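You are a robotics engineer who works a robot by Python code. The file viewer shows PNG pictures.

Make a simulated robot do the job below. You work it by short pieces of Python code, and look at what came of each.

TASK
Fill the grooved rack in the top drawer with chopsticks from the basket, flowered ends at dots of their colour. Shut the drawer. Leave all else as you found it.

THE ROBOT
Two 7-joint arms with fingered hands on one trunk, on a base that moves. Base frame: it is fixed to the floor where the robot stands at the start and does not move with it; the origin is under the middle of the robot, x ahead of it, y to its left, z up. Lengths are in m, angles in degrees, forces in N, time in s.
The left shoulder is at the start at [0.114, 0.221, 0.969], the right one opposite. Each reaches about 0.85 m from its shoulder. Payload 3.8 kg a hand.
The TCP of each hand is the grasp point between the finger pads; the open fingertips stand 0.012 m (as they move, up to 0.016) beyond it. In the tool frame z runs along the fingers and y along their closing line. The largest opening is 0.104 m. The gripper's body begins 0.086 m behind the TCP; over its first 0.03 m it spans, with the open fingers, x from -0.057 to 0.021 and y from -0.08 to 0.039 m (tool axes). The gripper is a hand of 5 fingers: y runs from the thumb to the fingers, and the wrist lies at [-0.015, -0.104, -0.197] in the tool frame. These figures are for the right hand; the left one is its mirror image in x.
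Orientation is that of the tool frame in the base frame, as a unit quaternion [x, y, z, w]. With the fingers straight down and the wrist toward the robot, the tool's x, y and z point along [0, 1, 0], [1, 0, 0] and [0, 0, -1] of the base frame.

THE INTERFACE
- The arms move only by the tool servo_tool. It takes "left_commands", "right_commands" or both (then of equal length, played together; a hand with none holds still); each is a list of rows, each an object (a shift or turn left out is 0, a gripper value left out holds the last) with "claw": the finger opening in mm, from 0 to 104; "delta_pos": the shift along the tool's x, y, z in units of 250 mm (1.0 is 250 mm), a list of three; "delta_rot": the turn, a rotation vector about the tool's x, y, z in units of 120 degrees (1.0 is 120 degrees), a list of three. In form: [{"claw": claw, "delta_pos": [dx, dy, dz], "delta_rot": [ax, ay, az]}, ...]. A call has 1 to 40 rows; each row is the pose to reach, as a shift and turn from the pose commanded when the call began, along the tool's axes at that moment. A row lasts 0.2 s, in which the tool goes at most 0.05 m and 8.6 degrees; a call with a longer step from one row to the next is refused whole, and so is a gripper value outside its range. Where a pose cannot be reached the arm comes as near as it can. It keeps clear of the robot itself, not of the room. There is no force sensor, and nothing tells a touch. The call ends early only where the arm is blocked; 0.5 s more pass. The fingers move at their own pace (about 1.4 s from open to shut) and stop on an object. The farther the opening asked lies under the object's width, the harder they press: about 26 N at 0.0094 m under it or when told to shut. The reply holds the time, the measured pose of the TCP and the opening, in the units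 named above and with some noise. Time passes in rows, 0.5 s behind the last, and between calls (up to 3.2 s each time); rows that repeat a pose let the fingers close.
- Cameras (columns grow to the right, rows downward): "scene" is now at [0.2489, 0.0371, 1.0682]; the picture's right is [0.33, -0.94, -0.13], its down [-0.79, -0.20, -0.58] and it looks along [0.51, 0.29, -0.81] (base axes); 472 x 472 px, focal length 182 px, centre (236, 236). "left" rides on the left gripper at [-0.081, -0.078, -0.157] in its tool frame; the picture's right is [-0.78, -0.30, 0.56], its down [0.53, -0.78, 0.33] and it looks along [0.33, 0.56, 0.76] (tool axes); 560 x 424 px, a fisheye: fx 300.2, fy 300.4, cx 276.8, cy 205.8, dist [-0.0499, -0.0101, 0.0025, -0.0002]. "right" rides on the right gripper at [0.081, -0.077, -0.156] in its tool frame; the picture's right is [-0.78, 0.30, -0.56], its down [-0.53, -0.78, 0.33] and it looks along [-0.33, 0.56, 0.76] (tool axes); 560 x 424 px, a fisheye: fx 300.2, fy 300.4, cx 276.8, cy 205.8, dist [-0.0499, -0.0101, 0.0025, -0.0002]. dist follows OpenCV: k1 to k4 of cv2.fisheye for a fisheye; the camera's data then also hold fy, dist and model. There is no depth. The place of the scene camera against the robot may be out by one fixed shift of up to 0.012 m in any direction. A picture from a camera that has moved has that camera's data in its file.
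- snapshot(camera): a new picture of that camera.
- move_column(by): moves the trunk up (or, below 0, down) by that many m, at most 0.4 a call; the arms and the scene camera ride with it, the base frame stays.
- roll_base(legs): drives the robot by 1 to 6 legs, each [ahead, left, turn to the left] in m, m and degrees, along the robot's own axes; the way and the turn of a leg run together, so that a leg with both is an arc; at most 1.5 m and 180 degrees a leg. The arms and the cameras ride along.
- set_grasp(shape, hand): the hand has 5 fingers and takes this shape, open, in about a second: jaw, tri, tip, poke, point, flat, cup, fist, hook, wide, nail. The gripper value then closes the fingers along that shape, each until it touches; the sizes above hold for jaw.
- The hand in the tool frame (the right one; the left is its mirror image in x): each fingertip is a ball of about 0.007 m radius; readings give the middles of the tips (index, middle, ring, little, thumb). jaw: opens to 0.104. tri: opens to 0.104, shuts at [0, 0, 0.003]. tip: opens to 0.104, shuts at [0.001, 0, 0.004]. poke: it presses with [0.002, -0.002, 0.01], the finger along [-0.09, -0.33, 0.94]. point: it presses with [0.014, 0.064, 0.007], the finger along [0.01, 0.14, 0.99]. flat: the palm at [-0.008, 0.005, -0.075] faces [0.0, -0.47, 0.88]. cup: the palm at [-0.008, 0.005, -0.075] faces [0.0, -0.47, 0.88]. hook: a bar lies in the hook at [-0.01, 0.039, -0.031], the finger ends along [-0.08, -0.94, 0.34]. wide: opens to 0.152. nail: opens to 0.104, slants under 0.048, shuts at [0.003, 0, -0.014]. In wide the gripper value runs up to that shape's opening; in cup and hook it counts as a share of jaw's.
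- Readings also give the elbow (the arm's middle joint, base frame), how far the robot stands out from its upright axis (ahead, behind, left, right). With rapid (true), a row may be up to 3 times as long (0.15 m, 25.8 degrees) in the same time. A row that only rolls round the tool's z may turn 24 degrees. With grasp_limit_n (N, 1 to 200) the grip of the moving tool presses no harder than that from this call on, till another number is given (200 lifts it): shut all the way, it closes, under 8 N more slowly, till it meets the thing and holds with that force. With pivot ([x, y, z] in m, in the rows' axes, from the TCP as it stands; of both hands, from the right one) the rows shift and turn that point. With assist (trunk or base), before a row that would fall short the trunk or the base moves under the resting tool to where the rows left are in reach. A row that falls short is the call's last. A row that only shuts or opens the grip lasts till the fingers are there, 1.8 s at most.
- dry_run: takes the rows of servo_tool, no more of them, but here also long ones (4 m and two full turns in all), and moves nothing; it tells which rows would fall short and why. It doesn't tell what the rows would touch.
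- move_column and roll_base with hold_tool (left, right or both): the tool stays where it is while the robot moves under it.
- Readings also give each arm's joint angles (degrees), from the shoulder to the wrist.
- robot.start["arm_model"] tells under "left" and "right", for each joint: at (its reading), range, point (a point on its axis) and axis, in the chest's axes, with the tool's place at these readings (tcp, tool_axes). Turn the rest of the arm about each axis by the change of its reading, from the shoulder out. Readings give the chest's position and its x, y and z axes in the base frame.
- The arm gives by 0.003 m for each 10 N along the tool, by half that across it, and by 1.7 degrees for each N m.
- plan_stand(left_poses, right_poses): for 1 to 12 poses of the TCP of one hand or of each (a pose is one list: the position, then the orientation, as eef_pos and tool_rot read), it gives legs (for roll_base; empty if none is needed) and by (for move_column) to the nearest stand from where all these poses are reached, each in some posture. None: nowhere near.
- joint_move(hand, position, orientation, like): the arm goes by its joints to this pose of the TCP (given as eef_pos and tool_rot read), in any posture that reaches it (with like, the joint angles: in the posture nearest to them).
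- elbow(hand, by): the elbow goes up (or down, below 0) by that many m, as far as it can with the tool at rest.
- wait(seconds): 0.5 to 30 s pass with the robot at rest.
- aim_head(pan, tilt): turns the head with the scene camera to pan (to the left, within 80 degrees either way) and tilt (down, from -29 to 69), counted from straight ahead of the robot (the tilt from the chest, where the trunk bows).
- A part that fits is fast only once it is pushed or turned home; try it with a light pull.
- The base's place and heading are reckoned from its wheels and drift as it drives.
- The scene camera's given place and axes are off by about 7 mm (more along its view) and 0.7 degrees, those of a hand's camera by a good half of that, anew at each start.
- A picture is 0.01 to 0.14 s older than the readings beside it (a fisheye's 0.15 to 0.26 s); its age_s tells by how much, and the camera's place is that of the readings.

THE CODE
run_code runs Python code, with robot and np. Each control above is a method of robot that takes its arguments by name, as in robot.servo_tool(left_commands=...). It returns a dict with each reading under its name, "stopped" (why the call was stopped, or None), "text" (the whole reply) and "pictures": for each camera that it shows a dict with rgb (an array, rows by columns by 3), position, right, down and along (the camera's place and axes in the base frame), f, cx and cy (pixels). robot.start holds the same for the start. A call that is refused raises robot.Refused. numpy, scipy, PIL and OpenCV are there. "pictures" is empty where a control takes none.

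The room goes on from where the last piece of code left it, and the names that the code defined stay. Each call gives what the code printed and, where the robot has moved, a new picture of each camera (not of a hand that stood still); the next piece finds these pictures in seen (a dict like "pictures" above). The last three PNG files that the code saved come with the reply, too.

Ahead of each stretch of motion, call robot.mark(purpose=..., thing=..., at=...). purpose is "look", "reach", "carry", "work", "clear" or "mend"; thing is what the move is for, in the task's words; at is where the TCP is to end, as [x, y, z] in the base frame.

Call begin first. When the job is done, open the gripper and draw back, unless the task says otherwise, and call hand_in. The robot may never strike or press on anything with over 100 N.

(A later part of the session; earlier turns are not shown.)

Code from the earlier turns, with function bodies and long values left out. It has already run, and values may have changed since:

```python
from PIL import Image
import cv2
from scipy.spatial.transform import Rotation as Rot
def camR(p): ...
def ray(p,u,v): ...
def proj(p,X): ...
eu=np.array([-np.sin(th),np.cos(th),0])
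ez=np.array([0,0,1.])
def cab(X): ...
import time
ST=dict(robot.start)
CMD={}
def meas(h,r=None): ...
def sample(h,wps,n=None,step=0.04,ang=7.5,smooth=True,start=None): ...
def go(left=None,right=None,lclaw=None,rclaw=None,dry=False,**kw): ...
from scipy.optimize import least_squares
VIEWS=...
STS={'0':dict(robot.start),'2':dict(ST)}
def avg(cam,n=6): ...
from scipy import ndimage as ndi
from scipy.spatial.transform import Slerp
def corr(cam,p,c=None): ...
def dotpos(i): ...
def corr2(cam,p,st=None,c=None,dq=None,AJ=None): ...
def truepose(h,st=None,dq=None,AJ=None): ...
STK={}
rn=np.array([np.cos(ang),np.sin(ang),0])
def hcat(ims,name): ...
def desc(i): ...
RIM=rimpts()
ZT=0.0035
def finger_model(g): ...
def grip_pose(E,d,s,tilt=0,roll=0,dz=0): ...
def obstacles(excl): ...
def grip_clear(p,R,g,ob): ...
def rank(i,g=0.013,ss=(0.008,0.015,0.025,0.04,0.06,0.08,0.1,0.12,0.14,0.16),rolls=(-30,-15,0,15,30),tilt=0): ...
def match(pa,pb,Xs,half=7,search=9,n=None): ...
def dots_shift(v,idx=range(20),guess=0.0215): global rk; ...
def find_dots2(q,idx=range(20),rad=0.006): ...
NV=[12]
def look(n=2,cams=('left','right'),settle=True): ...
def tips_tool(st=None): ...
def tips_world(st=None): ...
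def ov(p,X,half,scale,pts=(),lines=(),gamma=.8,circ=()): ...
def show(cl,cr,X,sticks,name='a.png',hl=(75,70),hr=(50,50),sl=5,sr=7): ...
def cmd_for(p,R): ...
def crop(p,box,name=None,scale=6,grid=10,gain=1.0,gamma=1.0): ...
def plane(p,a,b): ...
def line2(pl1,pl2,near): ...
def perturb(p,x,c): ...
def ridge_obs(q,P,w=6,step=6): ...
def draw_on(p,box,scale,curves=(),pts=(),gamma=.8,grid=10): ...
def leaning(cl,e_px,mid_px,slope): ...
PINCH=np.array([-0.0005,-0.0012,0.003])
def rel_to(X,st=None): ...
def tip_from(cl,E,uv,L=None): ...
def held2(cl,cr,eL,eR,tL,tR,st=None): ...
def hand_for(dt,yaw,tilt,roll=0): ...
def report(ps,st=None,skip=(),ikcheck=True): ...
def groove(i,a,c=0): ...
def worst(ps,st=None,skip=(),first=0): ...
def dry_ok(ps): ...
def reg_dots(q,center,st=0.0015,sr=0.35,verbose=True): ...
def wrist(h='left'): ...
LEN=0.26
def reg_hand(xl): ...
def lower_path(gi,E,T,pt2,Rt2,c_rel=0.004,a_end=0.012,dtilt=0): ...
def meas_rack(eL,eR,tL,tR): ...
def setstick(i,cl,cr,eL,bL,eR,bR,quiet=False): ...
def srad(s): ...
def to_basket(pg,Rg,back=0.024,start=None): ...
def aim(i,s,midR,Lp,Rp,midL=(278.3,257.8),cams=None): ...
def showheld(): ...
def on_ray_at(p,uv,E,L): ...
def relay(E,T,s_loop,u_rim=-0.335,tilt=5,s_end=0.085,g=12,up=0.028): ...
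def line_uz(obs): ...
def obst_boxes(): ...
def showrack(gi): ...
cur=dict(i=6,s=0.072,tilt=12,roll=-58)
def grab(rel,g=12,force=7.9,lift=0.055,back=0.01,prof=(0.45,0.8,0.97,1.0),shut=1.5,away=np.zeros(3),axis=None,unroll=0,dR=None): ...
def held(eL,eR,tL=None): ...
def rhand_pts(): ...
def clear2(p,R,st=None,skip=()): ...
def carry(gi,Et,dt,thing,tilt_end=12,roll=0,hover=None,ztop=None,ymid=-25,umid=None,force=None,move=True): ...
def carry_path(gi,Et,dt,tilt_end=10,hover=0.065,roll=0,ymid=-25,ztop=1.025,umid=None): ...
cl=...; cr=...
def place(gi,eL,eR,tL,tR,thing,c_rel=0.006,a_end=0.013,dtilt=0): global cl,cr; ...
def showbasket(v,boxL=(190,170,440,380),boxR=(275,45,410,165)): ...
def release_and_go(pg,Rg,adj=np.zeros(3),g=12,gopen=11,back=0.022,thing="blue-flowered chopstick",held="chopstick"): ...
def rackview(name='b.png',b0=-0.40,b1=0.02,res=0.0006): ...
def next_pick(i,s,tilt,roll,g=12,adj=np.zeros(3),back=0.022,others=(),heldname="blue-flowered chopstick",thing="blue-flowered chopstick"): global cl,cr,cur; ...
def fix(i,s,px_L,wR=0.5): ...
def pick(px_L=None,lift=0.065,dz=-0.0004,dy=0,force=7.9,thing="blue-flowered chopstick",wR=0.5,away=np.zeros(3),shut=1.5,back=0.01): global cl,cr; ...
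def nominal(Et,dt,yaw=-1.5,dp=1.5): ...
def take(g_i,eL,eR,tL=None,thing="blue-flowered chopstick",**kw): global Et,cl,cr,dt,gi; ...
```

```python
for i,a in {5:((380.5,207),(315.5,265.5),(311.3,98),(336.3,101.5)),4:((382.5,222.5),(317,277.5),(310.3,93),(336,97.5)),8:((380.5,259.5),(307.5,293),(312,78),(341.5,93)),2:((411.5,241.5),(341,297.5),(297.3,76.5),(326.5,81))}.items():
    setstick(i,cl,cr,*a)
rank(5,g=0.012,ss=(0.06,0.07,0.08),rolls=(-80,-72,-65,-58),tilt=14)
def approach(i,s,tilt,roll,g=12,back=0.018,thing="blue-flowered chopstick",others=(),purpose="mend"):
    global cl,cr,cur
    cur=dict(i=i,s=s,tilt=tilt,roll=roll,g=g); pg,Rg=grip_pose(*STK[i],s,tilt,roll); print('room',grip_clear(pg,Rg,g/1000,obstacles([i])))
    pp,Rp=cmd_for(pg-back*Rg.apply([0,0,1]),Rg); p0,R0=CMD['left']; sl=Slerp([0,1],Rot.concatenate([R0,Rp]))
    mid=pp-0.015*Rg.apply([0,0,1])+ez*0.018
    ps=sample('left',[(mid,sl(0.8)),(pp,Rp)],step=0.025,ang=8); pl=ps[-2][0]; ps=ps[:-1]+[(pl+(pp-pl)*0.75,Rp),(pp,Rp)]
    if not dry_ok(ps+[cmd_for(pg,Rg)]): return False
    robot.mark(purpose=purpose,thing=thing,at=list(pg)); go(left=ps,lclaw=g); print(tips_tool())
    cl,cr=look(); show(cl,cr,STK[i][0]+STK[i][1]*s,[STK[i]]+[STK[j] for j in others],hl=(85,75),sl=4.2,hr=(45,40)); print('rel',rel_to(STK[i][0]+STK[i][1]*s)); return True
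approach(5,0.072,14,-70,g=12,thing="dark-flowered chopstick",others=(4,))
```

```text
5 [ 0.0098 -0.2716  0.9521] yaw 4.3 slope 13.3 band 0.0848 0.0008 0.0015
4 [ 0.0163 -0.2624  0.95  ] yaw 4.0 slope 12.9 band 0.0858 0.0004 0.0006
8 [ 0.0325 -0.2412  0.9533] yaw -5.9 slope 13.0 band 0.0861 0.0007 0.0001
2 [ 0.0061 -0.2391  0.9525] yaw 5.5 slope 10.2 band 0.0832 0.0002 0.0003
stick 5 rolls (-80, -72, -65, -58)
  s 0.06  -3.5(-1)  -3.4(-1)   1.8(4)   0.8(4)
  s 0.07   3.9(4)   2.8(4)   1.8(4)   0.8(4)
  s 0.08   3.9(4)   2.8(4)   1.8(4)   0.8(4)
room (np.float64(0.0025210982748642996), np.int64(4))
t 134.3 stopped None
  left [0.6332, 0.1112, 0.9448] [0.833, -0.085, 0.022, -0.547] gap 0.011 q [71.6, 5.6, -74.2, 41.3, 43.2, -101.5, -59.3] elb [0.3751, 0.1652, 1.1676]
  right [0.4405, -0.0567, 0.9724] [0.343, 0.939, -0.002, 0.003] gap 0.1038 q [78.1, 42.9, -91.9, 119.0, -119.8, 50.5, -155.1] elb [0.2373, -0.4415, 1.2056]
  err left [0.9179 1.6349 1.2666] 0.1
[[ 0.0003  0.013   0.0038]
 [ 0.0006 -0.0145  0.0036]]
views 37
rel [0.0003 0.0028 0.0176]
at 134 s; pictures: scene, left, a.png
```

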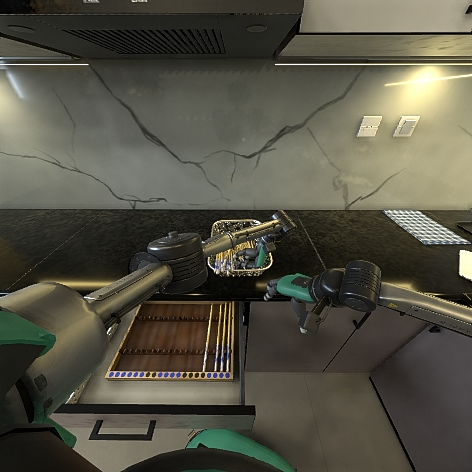

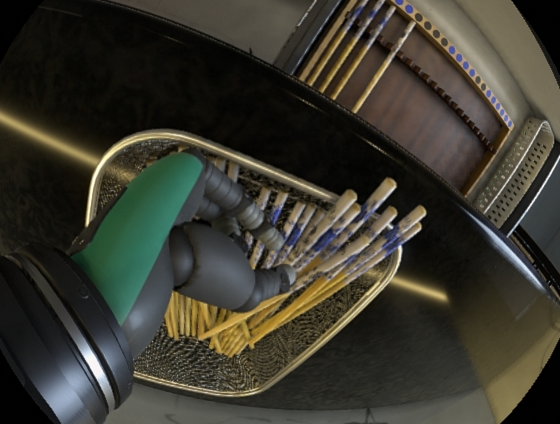

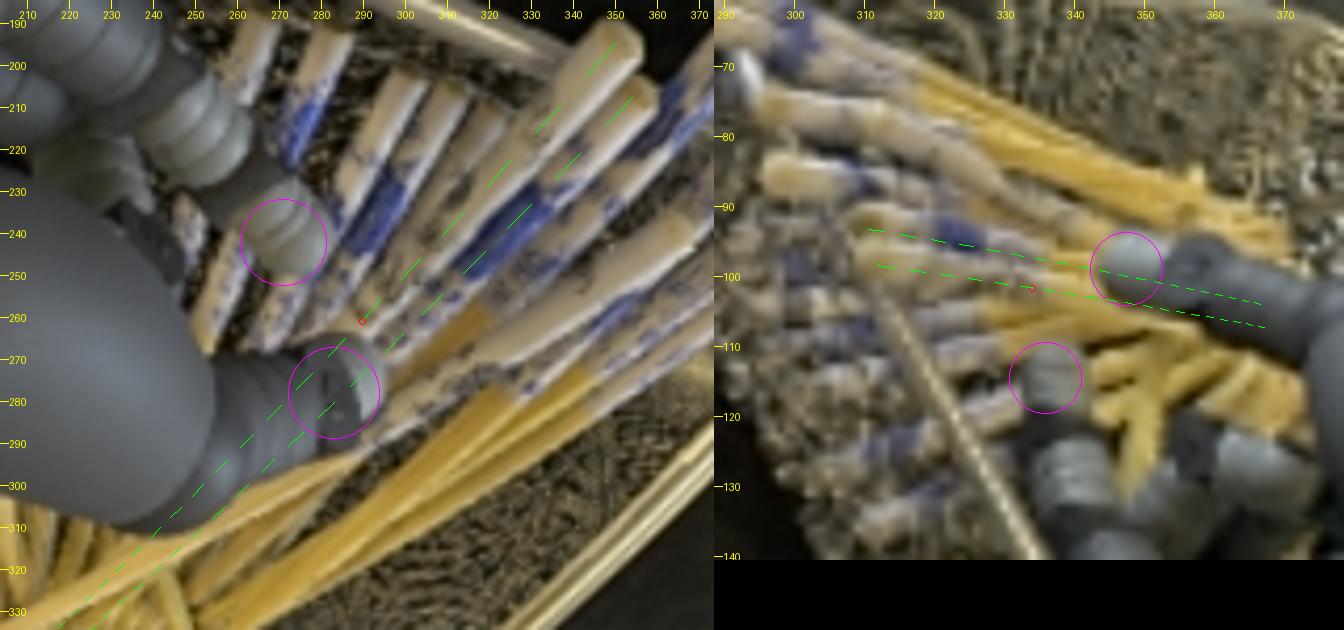

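```python
from scipy.interpolate import CubicSpline
RB=RIM[::4].copy(); NB=len(RB); tg=np.roll(RB,-1,0)-np.roll(RB,1,0); tg/=np.linalg.norm(tg,axis=1)[:,None]
RN=np.cross(tg,ez); RN*=np.sign(((RB-RB.mean(0))*RN).sum(1))[:,None]
NK=36; Bs=np.array([CubicSpline(np.arange(NK+1)*NB/NK,np.r_[np.eye(NK)[k],np.eye(NK)[k][0]],bc_type='periodic')(np.arange(NB)) for k in range(NK)]).T
RP_=np.r_[np.zeros(NK),0.0,0.0026]
def rim_curve(rp): return RB+RN*(Bs@rp[:NK])[:,None]+ez*rp[NK]
def rim_edges(q,rp,w=7):
    C=rim_curve(rp); Tn=np.roll(C,-1,0)-np.roll(C,1,0); Tn/=np.linalg.norm(Tn,axis=1)[:,None]
    g=np.sqrt(q['rgb'].astype(np.float32).mean(2)); out=[]
    Vw=C-q['position']; dist=np.linalg.norm(Vw,axis=1); Nn=np.cross(Tn,Vw); Nn/=np.linalg.norm(Nn,axis=1)[:,None]; Nn*=np.sign((Nn*RN).sum(1))[:,None]
    U=proj(q,C+Nn*rp[-1]); U2=proj(q,C+Nn*(rp[-1]+0.001)); U3=proj(q,C+Nn*rp[-1]+Tn*0.001)
    for j in range(NB):
        a=U[j]
        if not(14<a[0]<546 and 14<a[1]<410) or np.hypot(a[0]-277,a[1]-206)>285: continue
        t=U3[j]-a; t/=np.linalg.norm(t); n=np.array([-t[1],t[0]]); n*=np.sign(n@(U2[j]-a))
        s=np.arange(-w-2,w+6.01,0.25); pts=(a+s[None,:,None]*n+np.arange(-2,3)[:,None,None]*t).astype(np.float32)
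        v=cv2.remap(g,pts[...,0],pts[...,1],cv2.INTER_CUBIC).mean(0); dv=-np.gradient(ndi.gaussian_filter1d(v,2))*4
        pk=[k for k in range(8,len(s)-22) if dv[k]>=dv[k-1] and dv[k]>dv[k+1] and dv[k]>0.7]
        if not pk: continue
        k=pk[-1]; tail=v[k+10:]
        if tail.mean()>6.8 or tail.std()>0.35 or v[max(0,k-24):k].max()<10: continue
        out.append((j,a+n*(s[k]+0.125*(dv[k-1]-dv[k+1])/(dv[k-1]-2*dv[k]+dv[k+1]))))
    return out
def cam_dirs(q,U): return np.array([camR(q).T@ray(q,*u)[1] for u in U])
def rim_res(q,J,Dc,C,Tn,rad):
    Dw=Dc@camR(q).T; Nn=np.cross(Tn[J],Dw); Nn/=np.linalg.norm(Nn,axis=1)[:,None]; Nn*=np.sign((Nn*RN[J]).sum(1))[:,None]
    w=q['position']-C[J]; return ((w*Nn).sum(1)-rad)/np.linalg.norm(w,axis=1)*300
def V0(v):
    cam,p=VIEWS[v]; return corr2(cam,p,STS.get(v[1:]))
def wrist_of(v):
    h=VIEWS[v][0]; p,R=truepose(h,STS[v[1:]]); return p+R.apply([0.015 if h=='left' else -0.015,-0.104,-0.197])
names=['L11','L13','L15','L18','L21','L22','L23','L24','L27','L28','L31','L32','L35','L36','L37','R11','R20','R26','R34','R37']
BASE={v:V0(v) for v in names}; WR={v:wrist_of(v) for v in names}; XV={v:np.zeros(6) for v in names}
DOTS={v:find_dots2(BASE[v],rad=0.007) for v in names}
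for it in range(2):
    ED={}
    for v in names:
        q=perturb(BASE[v],XV[v],WR[v]); e=rim_edges(q,RP_,7 if it==0 else 4); ED[v]=(np.array([x[0] for x in e]),cam_dirs(q,[x[1] for x in e]))
    def f(x):
        rp=x[:NK+2]; C=rim_curve(rp); Tn=np.roll(C,-1,0)-np.roll(C,1,0); out=[np.diff(np.r_[rp[:NK],rp[:2]],2)/0.004,[(rp[-1]-0.0026)/0.001]]
        for k,v in enumerate(names):
            xv=x[NK+2+6*k:NK+8+6*k]; q=perturb(BASE[v],xv,WR[v]); out+=[rim_res(q,*ED[v],C,Tn,rp[-1])/0.8,xv[:3]/0.0012,xv[3:]/np.radians(0.3)]
            dd=DOTS[v]
            if len(dd)>2: out.append(((proj(q,np.array([dotpos(i) for i in dd]))-np.array(list(dd.values())))/0.6).ravel())
        return np.concatenate(out)
    t0=time.time(); s=least_squares(f,np.r_[RP_,np.concatenate([XV[v] for v in names])],loss='soft_l1',x_scale=0.001,max_nfev=8)
    RP_=s.x[:NK+2]; XV={v:s.x[NK+2+6*k:NK+8+6*k] for k,v in enumerate(names)}; print(time.time()-t0,'z',0.9385+RP_[NK],'rad',RP_[-1])
C=rim_curve(RP_); Tn=np.roll(C,-1,0)-np.roll(C,1,0)
for v in names:
    q=perturb(BASE[v],XV[v],WR[v]); r_=rim_res(q,*ED[v],C,Tn,RP_[-1]); tc=truepose(VIEWS[v][0],STS[v[1:]])[0]
    print(v,len(r_),len(DOTS[v]),'res %.2f'%np.median(np.abs(r_)),np.round(XV[v][:3]*1000,1),np.round(np.degrees(XV[v][3:]),2),'tcp shift',np.round((XV[v][:3]+np.cross(XV[v][3:],tc-WR[v]))*1000,1))
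cc=cab(C); print('near rim',np.round(cc[(cc[:,0]<0.04)][:,:2],4).tolist())
```

```text
15.541569948196411 z 0.9388721786474515 rad 0.0038504794712459485
15.859378814697266 z 0.9383540908144767 rad 0.005184043781789559
L11 57 5 res 0.13 [-3.7  1.  -0.7] [-0.02 -0.15 -0.35] tcp shift [-3.8  0.8 -0.6]
L13 34 0 res 0.11 [-1.4  1.1  1.7] [-0.07  0.16 -0.1 ] tcp shift [-2.1  0.8  1.8]
L15 18 0 res 0.15 [-1.8  0.  -0.6] [ 0.07  0.33 -0.07] tcp shift [-3.1  0.2 -0.8]
L18 26 3 res 0.12 [-0.8 -0.3 -2.3] [ 0.06  0.01 -0.39] tcp shift [-1.5 -0.2 -2.5]
L21 44 6 res 0.12 [ 0.2 -1.   0.6] [ 0.07  0.35 -0.26] tcp shift [-1.1 -0.7  0.6]
L22 55 8 res 0.10 [-0.1 -0.5 -0.7] [-0.04  0.18 -0.2 ] tcp shift [-0.7 -0.7 -0.8]
L23 23 0 res 0.13 [-2.6 -0.1 -0.5] [ 0.15  0.19 -0.11] tcp shift [-3.4  0.4 -0.8]
L24 30 0 res 0.08 [-0.5  0.2 -0.7] [ 0.13  0.3  -0.18] tcp shift [-1.9  0.6 -1.1]
L27 76 20 res 0.16 [-0.5 -0.5  0.1] [ 0.08  0.28 -0.09] tcp shift [-1.4 -0.2  0.2]
L28 71 5 res 0.09 [-2.2  0.5 -0. ] [ 0.18  0.1  -0.09] tcp shift [-2.7  1.1 -0.2]
L31 61 3 res 0.11 [-0.8  2.5 -0.7] [-0.16  0.2  -0.28] tcp shift [-2.   1.8 -0.5]
L32 63 4 res 0.12 [-0.6  1.7 -0.8] [-0.12 -0.06 -0.18] tcp shift [-0.8  1.2 -0.5]
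L35 65 13 res 0.15 [-0.8 -1.6  0.8] [ 0.19  0.35 -0.03] tcp shift [-1.9 -1.   1.2]
L36 70 0 res 0.10 [-0.4  0.2 -1.6] [ 0.51  0.36 -0.26] tcp shift [-1.8  1.9 -1.9]
L37 61 5 res 0.13 [ 0.3 -3.1  1.9] [ 0.35  0.35 -0.09] tcp shift [-0.5 -2.   2.7]
R11 44 20 res 0.20 [1.  0.5 1. ] [-0.12 -0.    0.12] tcp shift [0.8 0.2 0.9]
R20 41 19 res 0.11 [0.1 0.3 0.4] [-0.02 -0.09  0.11] tcp shift [0.2 0.3 0.5]
R26 37 20 res 0.10 [-0.3 -0.3  1.2] [-0.02  0.12  0.09] tcp shift [-0.8 -0.3  1.1]
R34 37 20 res 0.14 [-0.3 -0.6  1.3] [0.02 0.12 0.08] tcp shift [-0.8 -0.4  1.2]
R37 49 20 res 0.11 [-0.6 -0.9  1.2] [-0.07  0.14  0.06] tcp shift [-1.1 -1.1  1. ]
near rim [[0.0396, -0.1934], [0.0342, -0.1988], [0.0295, -0.2052], [0.0258, -0.2127], [0.0235, -0.2208], [0.0226, -0.2289], [0.0223, -0.2369], [0.0225, -0.2449], [0.0229, -0.2529], [0.0232, -0.2609], [0.0235, -0.2689], [0.0238, -0.2769], [0.0241, -0.2849], [0.0244, -0.2929], [0.0248, -0.3009], [0.0251, -0.3089], [0.0254, -0.3169], [0.0256, -0.3249], [0.0259, -0.3329], [0.0262, -0.3409], [0.0265, -0.3489], [0.0269, -0.3569], [0.0275, -0.3649], [0.029, -0.3727], [0.0315, -0.38], [0.0351, -0.3866], [0.0397, -0.3922]]
at 134 s; pictures: none, as the robot has not moved
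```

```python
RC=rim_curve(RP_); RT=np.roll(RC,-1,0)-np.roll(RC,1,0); REG={}
def register(v,verbose=True):
    base=V0(v); wr=wrist_of(v); x=np.zeros(6); dd=find_dots2(base,rad=0.007)
    if len(dd)<3: dd={}
    Xd=np.array([dotpos(i) for i in dd]); Ud=np.array(list(dd.values())); J=[]
    for it in range(2):
        q=perturb(base,x,wr); e=rim_edges(q,RP_,6 if it==0 else 3) if q['position'][2]>0.99 else []
        J=np.array([k[0] for k in e],int); Dc=cam_dirs(q,[k[1] for k in e])
        def f(x):
            q=perturb(base,x,wr); o=[x[:3]/0.0013,x[3:]/np.radians(0.3)]
            if len(J)>3: o.append(rim_res(q,J,Dc,RC,RT,RP_[-1])/0.4)
            if len(dd): o.append(((proj(q,Xd)-Ud)/0.4).ravel())
            return np.concatenate(o)
        x=least_squares(f,x,loss='soft_l1',x_scale=0.001).x
    q=perturb(base,x,wr); h=VIEWS[v][0]; p,R=truepose(h,STS[v[1:]]); W=Rot.from_rotvec(x[3:]); REG[v]=(q,wr+W.apply(p-wr)+x[:3],W*R)
    if verbose: print(v,'rim',len(J),'%.2f'%(np.median(np.abs(rim_res(q,J,Dc,RC,RT,RP_[-1]))) if len(J)>3 else 0),'dots',len(dd),'%.2f'%(np.abs(proj(q,Xd)-Ud).mean() if len(dd) else 0),'tcp shift',np.round((REG[v][1]-p)*1000,1))
    return q
def Vr(v): return REG[v][0] if v in REG else register(v)
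HAND=[None]
def look(n=2,cams=('left','right')):
    NV[0]+=1; k=str(NV[0]); STS[k]=dict(ST); out=[]
    for cam in cams:
        v=cam[0].upper()+k; VIEWS[v]=(cam,avg(cam,n)); out.append(register(v) if cam!='scene' else V0(v))
    q,p,R=REG['L'+k]
    # the hand's pose follows from its camera, which is rigid on it
    HAND[0]=hand_from_cam(q); return out
# camera-in-tool transform from the views so far
Ts=[]
for v in ['L27','L28','L29','L31','L32','L33','L35','L36','L37','L24','L23','L21','L22']:
    p,R=meas('left',STS[v[1:]]); q=corr('left',VIEWS[v][1]); Ts.append(np.r_[R.inv().apply(q['position']-p),(R.inv()*Rot.from_matrix(camR(q))).as_rotvec()])
Ts=np.array(Ts); print(np.median(Ts,0),Ts.std(0)); CT=np.median(Ts,0)
def hand_from_cam(q):
    R=Rot.from_matrix(camR(q))*Rot.from_rotvec(CT[3:]).inv(); return q['position']-R.apply(CT[:3]),R
def rel_to(X): p,R=HAND[0]; return R.inv().apply(X-p)-PINCH
def tips_world(st=None): p,R=HAND[0]; return p+R.apply(tips_tool(st))
def showbasket(v,boxL=(190,170,440,380),boxR=(275,45,410,165)):
    hcat([crop(VIEWS[v][1],boxL,None,3.8,10,gamma=.8),crop(cr,boxR,None,6.6,10,gamma=.9)],'b.png')
cl,cr=Vr('L37'),Vr('R37'); HAND[0]=hand_from_cam(cl); c36,r36=Vr('L36'),Vr('R36')
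for i,a in {5:((380.5,207),(315.5,265.5),(311.3,98),(336.3,101.5)),4:((382.5,222.5),(317,277.5),(310.3,93),(336,97.5)),8:((380.5,259.5),(307.5,293),(312,78),(341.5,93)),2:((411.5,241.5),(341,297.5),(297.3,76.5),(326.5,81))}.items():
    setstick(i,c36,r36,*a)
print('rel',rel_to(STK[5][0]+STK[5][1]*0.072))
show(cl,cr,STK[5][0]+STK[5][1]*0.072,[STK[5],STK[4]],hl=(85,75),sl=4.2,hr=(45,40))
# hindsight: where was the stick in the pinch at the failed try?
c32,r34=Vr('L32'),Vr('R34'); setstick('old5',c32,r34,(374,122.5),(325,208),(314.7,104),(338.3,105.5)); p,R=hand_from_cam(Vr('L35')); o5=STK.pop('old5')
print('failed try: needed',R.inv().apply(o5[0]+o5[1]*0.072-p)-PINCH,'went [0.0023 0.0021 0.0214]')
```

```text
[-0.0824 -0.0837 -0.1585 -0.6644 -0.6706 -2.5108] [0.0009 0.0009 0.0009 0.0018 0.0019 0.0017]
L37 rim 61 0.11 dots 5 0.12 tcp shift [-0.5 -2.1  2.7]
R37 rim 50 0.10 dots 20 0.06 tcp shift [-1.5 -1.1  0.7]
L36 rim 73 0.09 dots 0 0.00 tcp shift [-1.8  1.8 -1.9]
R36 rim 40 0.10 dots 20 0.06 tcp shift [-1.4 -0.5  0.9]
5 [ 0.0088 -0.2699  0.9516] yaw 4.2 slope 13.4 band 0.0844 0.0006 0.0001
4 [ 0.0153 -0.2607  0.9495] yaw 3.9 slope 13.0 band 0.0854 0.001 0.0009
8 [ 0.0315 -0.2395  0.9529] yaw -6.1 slope 13.1 band 0.0856 0.0005 0.0012
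2 [ 0.0052 -0.2373  0.9521] yaw 5.4 slope 10.2 band 0.0827 0.001 0.0016
rel [-0.0003  0.0027  0.0218]
L32 rim 72 0.07 dots 4 0.09 tcp shift [-0.7  1.3 -0.7]
R34 rim 37 0.12 dots 20 0.16 tcp shift [-1.1 -0.4  0.8]
old5 [ 0.011  -0.2778  0.9496] yaw 6.2 slope 14.1 band 0.0874 0.0009 0.0007
L35 rim 71 0.13 dots 13 0.15 tcp shift [-1.9 -1.1  1.1]
failed try: needed [0.003  0.0026 0.0244] went [0.0023 0.0021 0.0214]
at 134 s; pictures: a.png
```

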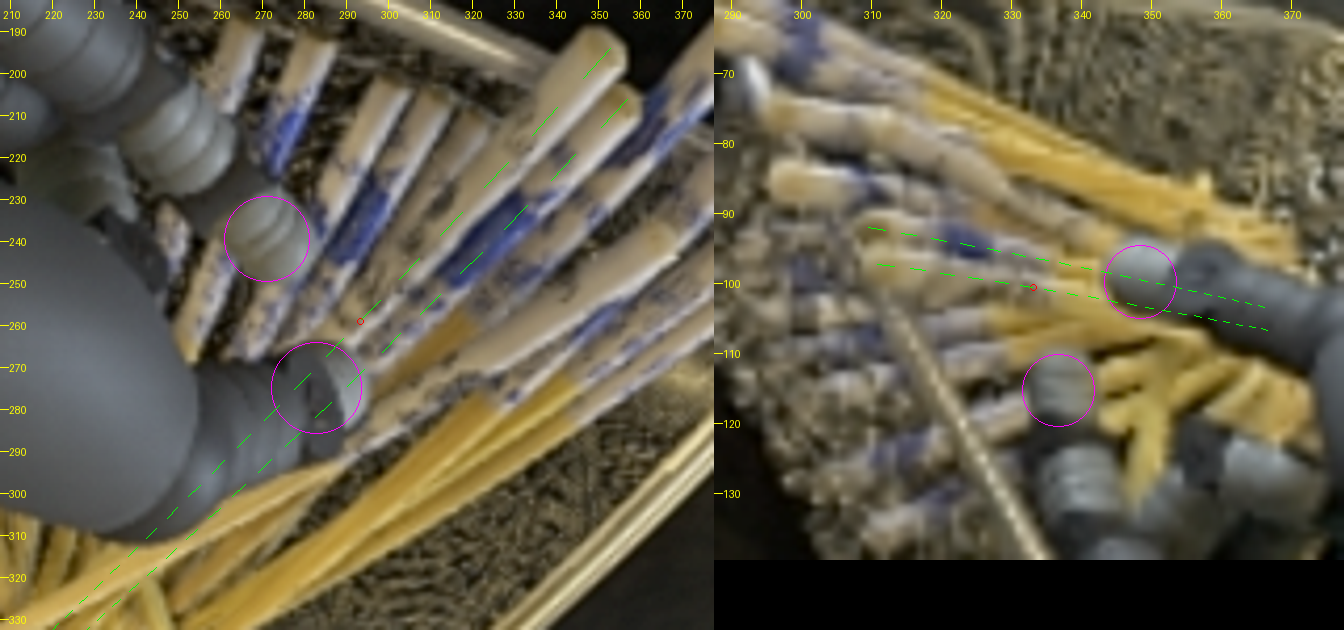

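```python
print(ZT, PINCH, cur)
for i in STK: desc(i)
hcat([crop(cl,(0,0,560,424),None,1.6,0) if False else Image.fromarray(cl['rgb'].astype('uint8')).resize((1120,848)), Image.fromarray(cr['rgb'].astype('uint8')).resize((1120,848))],'a.png')
showbasket('L37')
```

```text
0.0035 [-0.0005 -0.0012  0.003 ] {'i': 5, 's': 0.072, 'tilt': 14, 'roll': -70, 'g': 12}
0 [ 0.0058 -0.2114  0.9531] yaw 1.5 slope 14.5 tip [ 0.2575 -0.2046  0.8881]
1 [-0.0048 -0.2211  0.955 ] yaw 1.4 slope 13.5 tip [ 0.248  -0.2148  0.8945]
2 [ 0.0052 -0.2373  0.9521] yaw 5.4 slope 10.2 tip [ 0.26   -0.2134  0.9061]
3 [-0.0086 -0.2566  0.9559] yaw 9.1 slope 18.1 tip [ 0.2355 -0.2175  0.8751]
4 [ 0.0153 -0.2607  0.9495] yaw 3.9 slope 13.0 tip [ 0.268  -0.2434  0.8911]
5 [ 0.0088 -0.2699  0.9516] yaw 4.2 slope 13.4 tip [ 0.2611 -0.2513  0.8915]
8 [ 0.0315 -0.2395  0.9529] yaw -6.1 slope 13.1 tip [ 0.2833 -0.2665  0.894 ]
at 134 s; pictures: b.png
```

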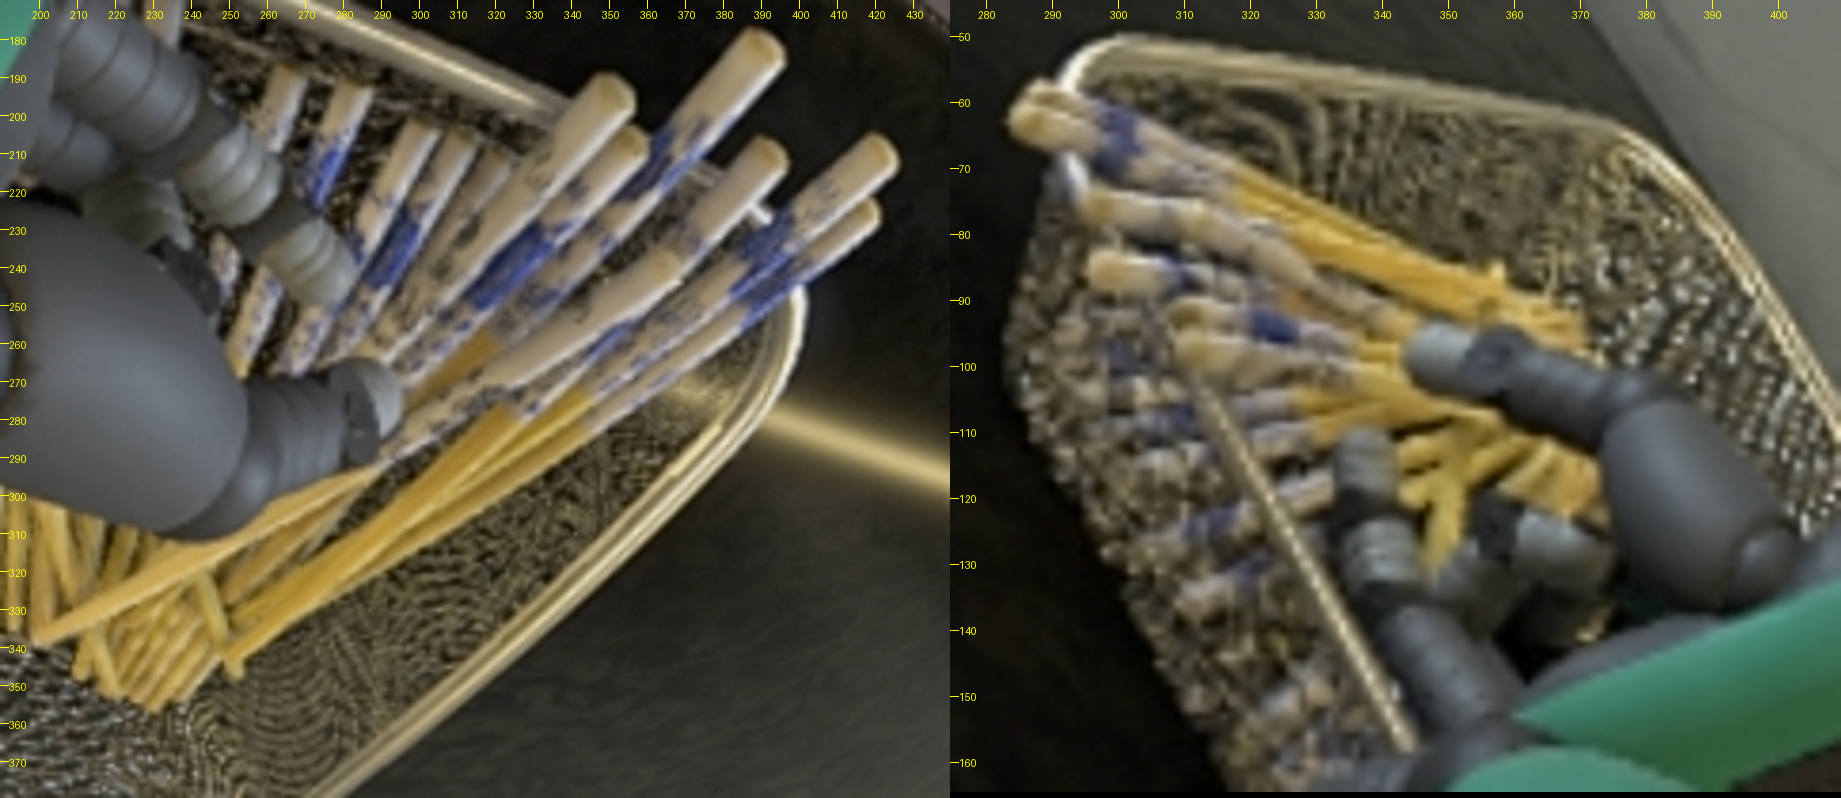

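```python
i=5; show(cl,cr,STK[i][0]+STK[i][1]*cur['s'],[STK[5],STK[4]],hl=(85,75),sl=5.5,hr=(45,40)); print(rel_to(STK[i][0]+STK[i][1]*cur['s']))
```

```text
[-0.0003  0.0027  0.0218]
at 134 s; pictures: a.png
```

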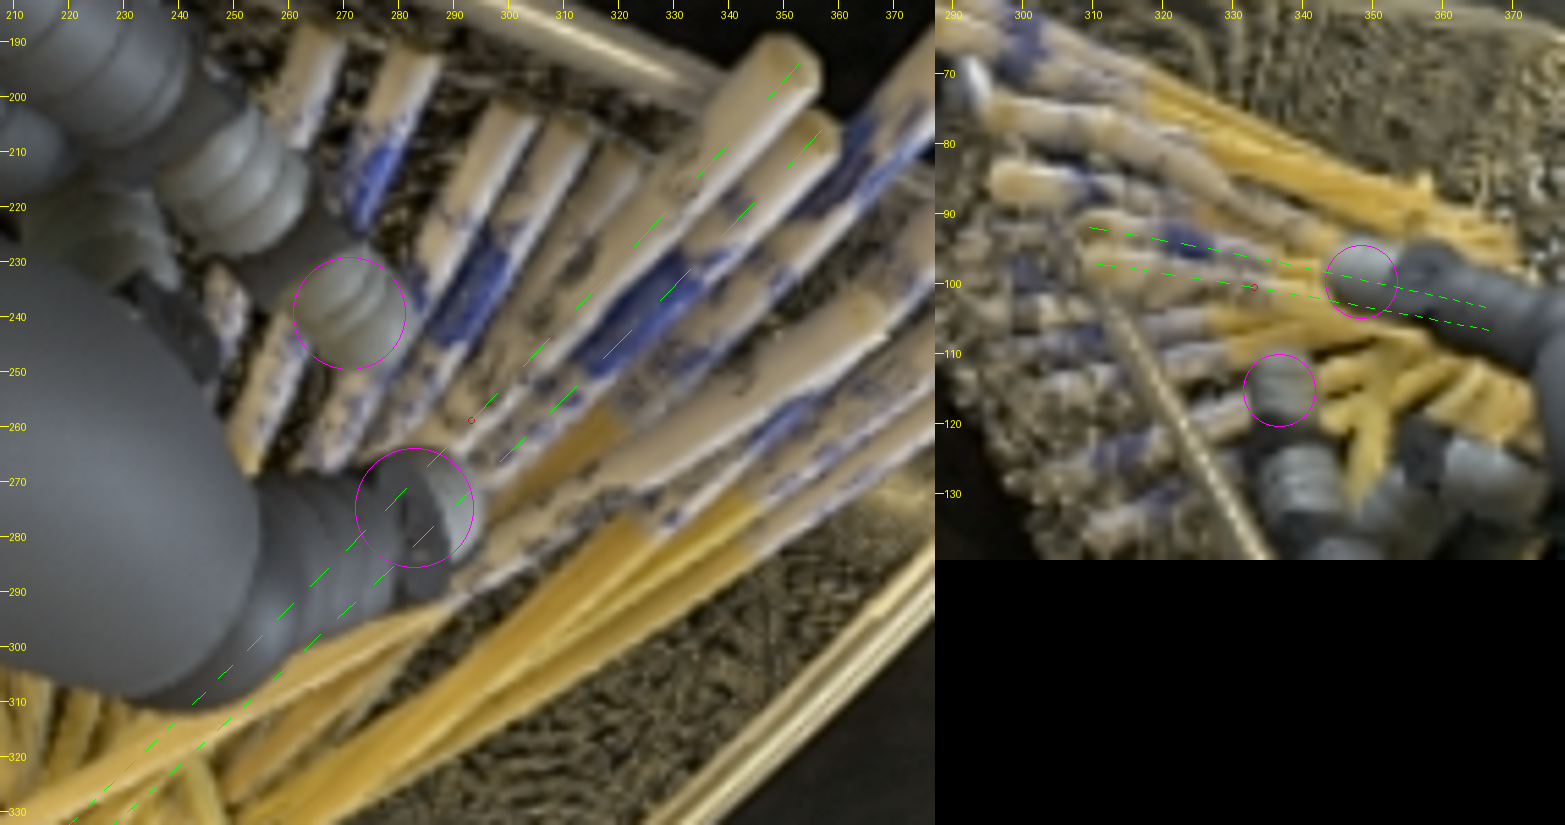

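```python
DK="dark-flowered chopstick"; BL="blue-flowered chopstick"
pick(None,thing=DK,away=-0.012*eu,dz=0.0004,dy=0.0007)
```

```text
rel [-0.0003  0.0034  0.0222]
t 137.7 stopped None
  left [0.6295, 0.1148, 0.9994] [0.957, 0.038, 0.081, -0.275] gap 0.006 q [64.0, 31.3, -53.6, 78.4, 58.0, -93.0, -45.6] elb [0.359, 0.3001, 1.1584]
  right [0.4402, -0.0564, 0.9724] [0.343, 0.939, -0.001, 0.003] gap 0.1038 q [78.0, 42.9, -92.0, 118.9, -119.9, 50.4, -155.1] elb [0.2373, -0.4415, 1.2056]
  err left [2.2916 0.1931 2.8366] 0.38
[[-0.0021  0.009   0.0041]
 [ 0.0005 -0.0089  0.0021]]
L38 rim 72 0.09 dots 10 0.09 tcp shift [-2.4 -1.6 -0.7]
R38 rim 40 0.10 dots 20 0.06 tcp shift [-1.4 -1.   0.7]
at 138 s; pictures: scene, left, a.png
```

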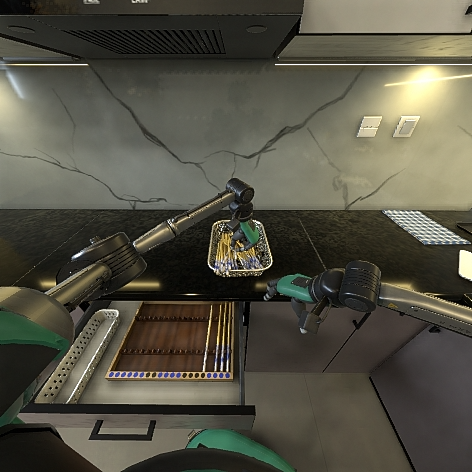

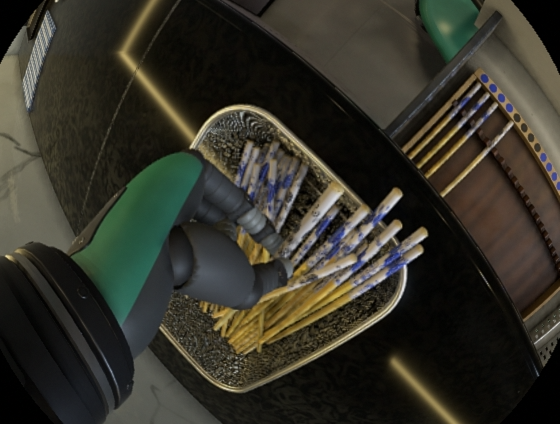

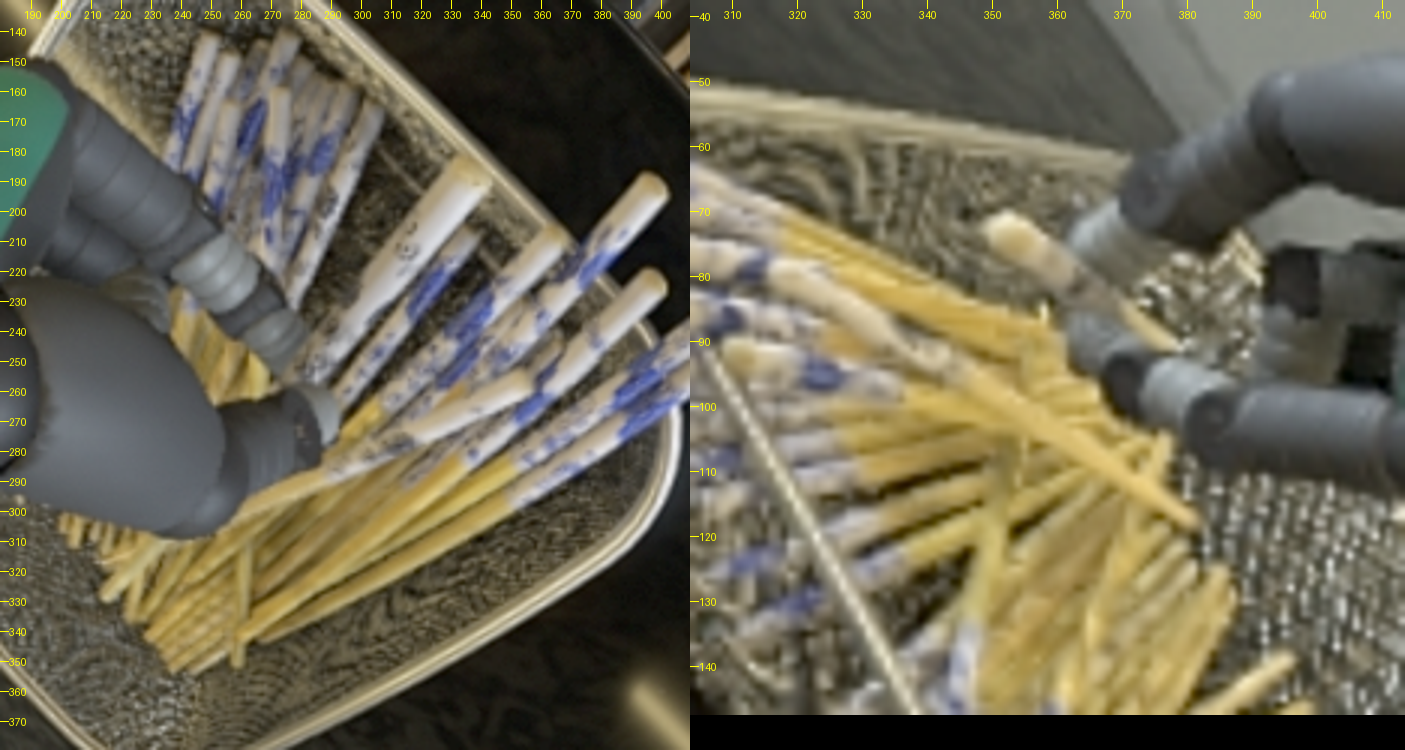

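```python
del STK[5]
take(14,(337.5,185.5),(352.3,73.3),thing=DK)
```

```text
end in tool [-0.0645 -0.0026 -0.0334] [0.0004, 0.0004] s 0.0747 yaw 2.4 pitch 30.3 tip [ 0.2494 -0.264   0.9437] tip px [211.8935 329.8842]
hover 0.081 ztop 1.066 [('s-ends', 0.008), ('s-counter', 0.017), ('s-basket', 0.026), ('s-front', 0.053)]
t 142.4 stopped None
  left [0.4143, 0.1963, 0.7761] [0.99, 0.098, 0.1, -0.011] gap 0.0062 q [4.6, 72.3, -46.3, 109.2, 82.2, -24.1, -59.7] elb [0.1631, 0.4705, 1.1593]
  right [0.4404, -0.0569, 0.9724] [0.343, 0.939, -0.001, 0.003] gap 0.1038 q [77.7, 42.8, -92.1, 118.7, -120.1, 50.2, -155.1] elb [0.2435, -0.4398, 1.2046]
  err left [ 2.0373 -0.621   1.2744] 0.3
[[-0.0011  0.0089  0.0042]
 [ 0.0005 -0.0089  0.0021]]
L39 rim 0 0.00 dots 15 0.05 tcp shift [-4.8 -0.5 -0.1]
R39 rim 32 0.11 dots 20 0.06 tcp shift [-1.4 -0.5  1.1]
at 142 s; pictures: scene, left, a.png
```

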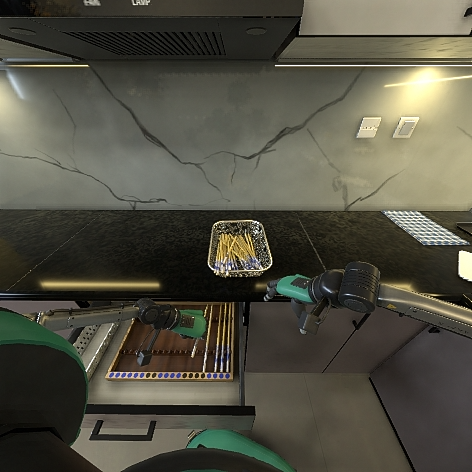

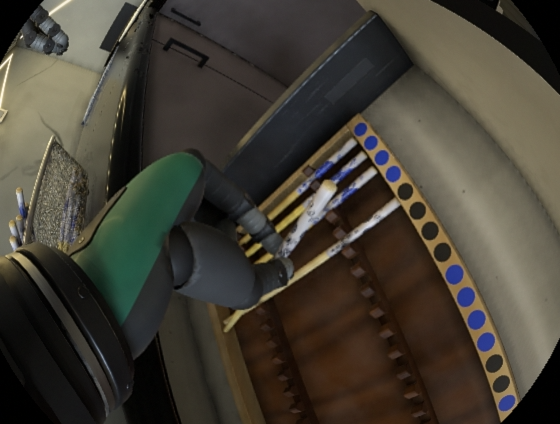

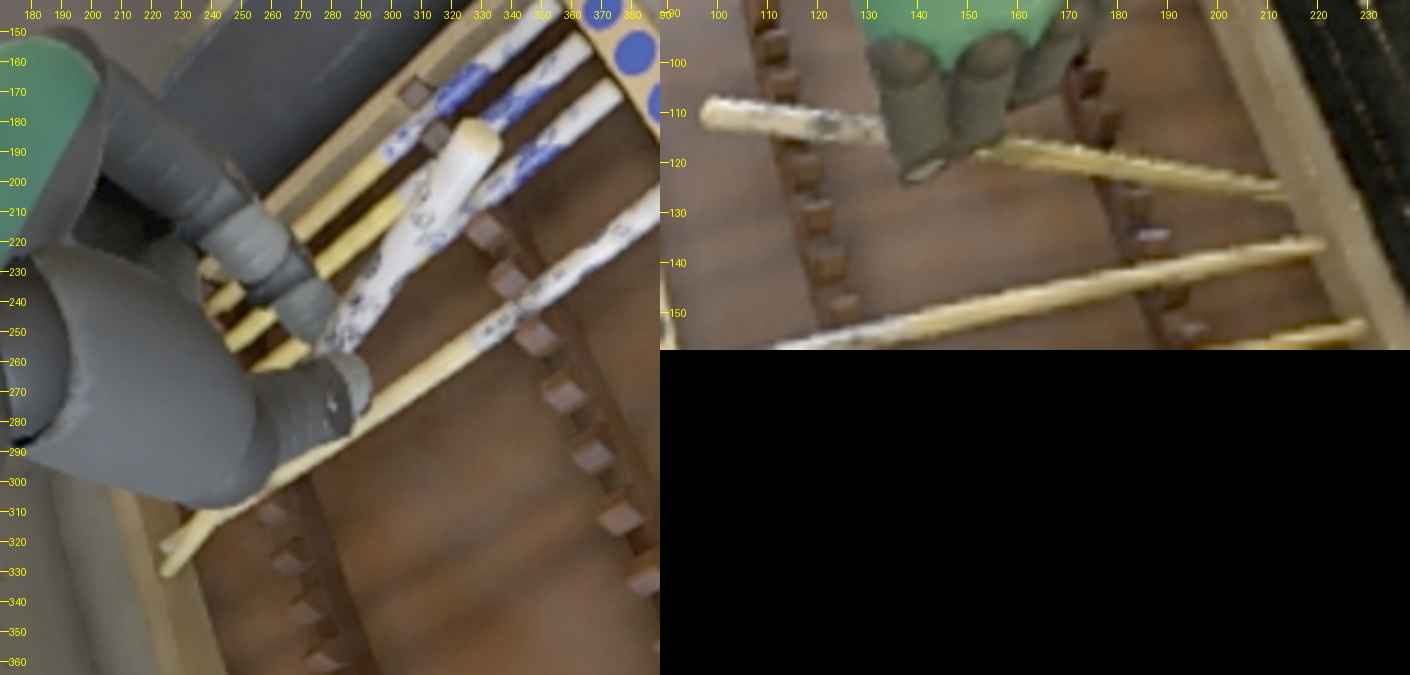

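```python
place(14,(329.5,184.5),(98.2,110),(224.5,329.5),(214,125.8),DK,c_rel=0.007)
```

```text
dots 15 t [-0.   0.2 -0.1] r [-0.04 -0.01 -0.03] res 0.04 was [-0.  0.]
dots 20 t [-0.1  0.4 -0.3] r [-0.02  0.03 -0.04] res 0.03 was [ 0. -0.]
end [ 0.0144 -0.2781  0.1103] [0.0, 0.0] tip [ 0.2515 -0.2851  0.0114] [0.0004, 0.0004] len 0.2570
 bar 0.071 groove 13.97 height 0.0867
 bar 0.196 groove 14.15 height 0.0346
s 0.0771 dyaw 1.7 shift [ 0.0042 -0.0002 -0.0736] slope 22.6
[('h-front', 0.028), ('h-counter', 0.058)]
t 144.4 stopped None
  left [0.4173, 0.197, 0.7025] [0.989, 0.11, 0.101, -0.013] gap 0.0054 q [4.8, 60.5, -48.6, 94.5, 86.0, -22.4, -71.9] elb [0.1569, 0.4386, 1.1051]
  right [0.4404, -0.057, 0.9723] [0.343, 0.939, -0.001, 0.003] gap 0.1038 q [77.7, 42.8, -92.1, 118.7, -120.1, 50.2, -155.1] elb [0.2435, -0.4398, 1.2046]
  err left [ 0.8504 -0.5505  1.2929] 0.19
L40 rim 0 0.00 dots 13 0.04 tcp shift [-4.  -1.1  0.7]
R40 rim 41 0.10 dots 20 0.10 tcp shift [-1.6 -0.7  0.8]
at 144 s; pictures: scene, left, a.png
```

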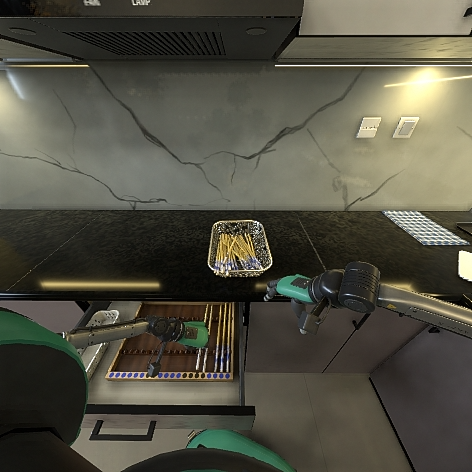

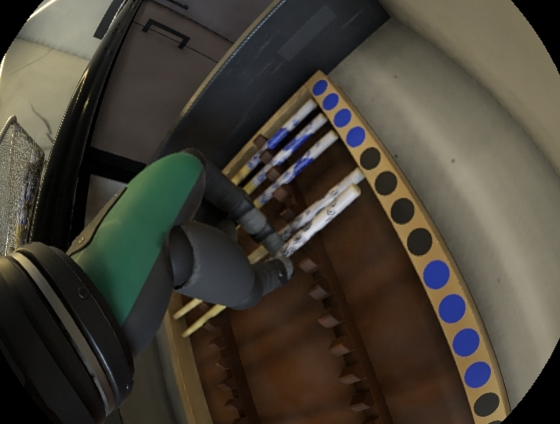

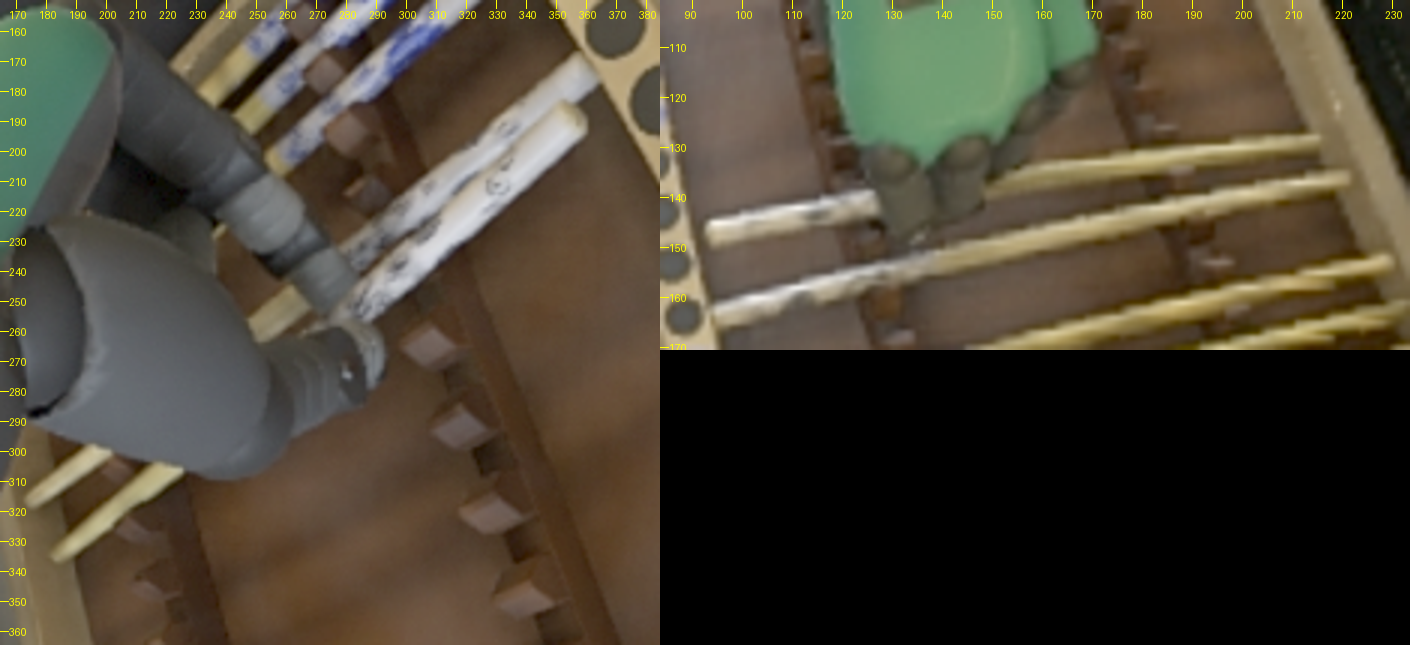

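```python
_=meas_rack((355.5,187.5),(93.5,147.3),(183,335),(215.3,128.8))
q=Vr('L38')
def ovl(p,box,sc,idx,gamma=.8):
    return draw_on(p,box,sc,[STK[i][0]+np.linspace(0,LEN,60)[:,None]*STK[i][1] for i in idx],[(i,STK[i][0]) for i in idx],gamma=gamma)
hcat([ovl(q,(200,150,440,370),4,list(STK)),ovl(cr,(275,45,410,165),6.6,list(STK),.9)],'b.png')
```

```text
dots 13 t [-0.  0. -0.] r [-0.01 -0.   -0.01] res 0.05 was [-0.  0.]
dots 20 t [-0.2  0.4 -0.3] r [-0.02  0.04 -0.06] res 0.08 was [ 0. -0.]
end [ 0.013  -0.2814  0.0152] [0.0002, 0.0002] tip [ 0.2693 -0.279  -0.0129] [0.0, 0.0] len 0.2579
 bar 0.071 groove 14.02 height 0.0089
 bar 0.196 groove 13.96 height -0.0048
at 144 s; pictures: b.png
```

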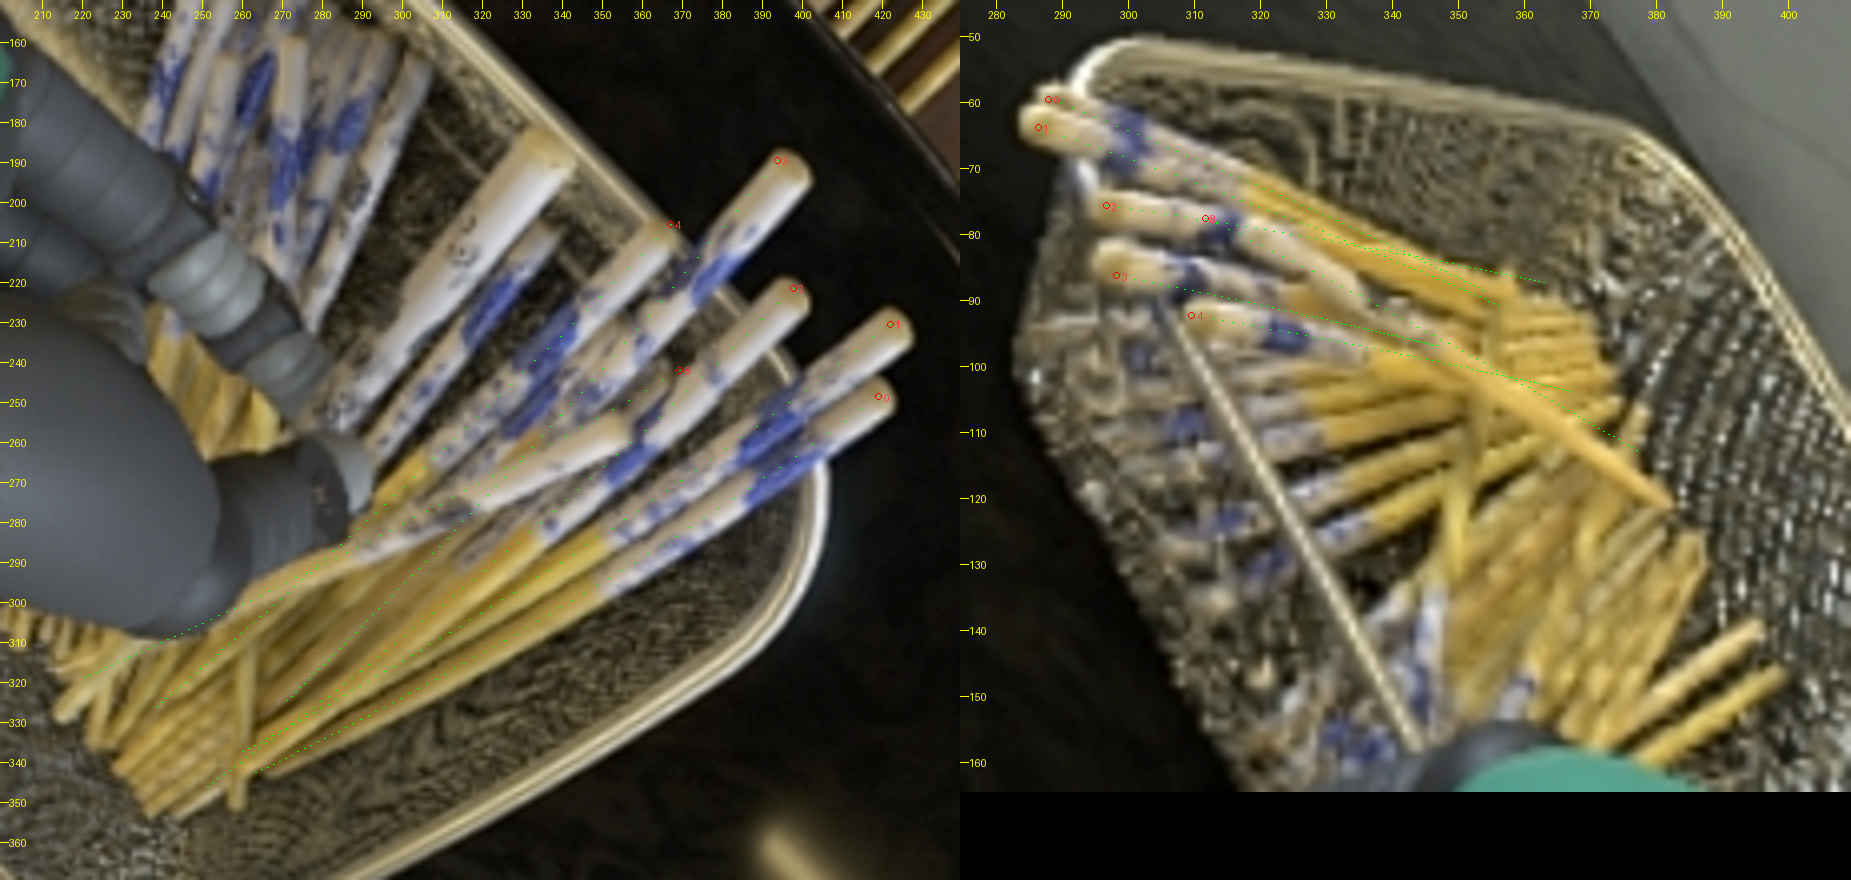

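```python
q=Vr('L38'); cr4=avg('right',6); VIEWS['R40']=('right',cr4); REG.pop('R40'); cr=register('R40')
hcat([crop(q,(260,175,435,320),None,5.5,10,gamma=.9),crop(cr,(278,50,390,130),None,8.5,10,gamma=1.1)],'b.png')
```

```text
R40 rim 49 0.10 dots 20 0.10 tcp shift [-1.7 -0.7  0.7]
at 144 s; pictures: b.png
```

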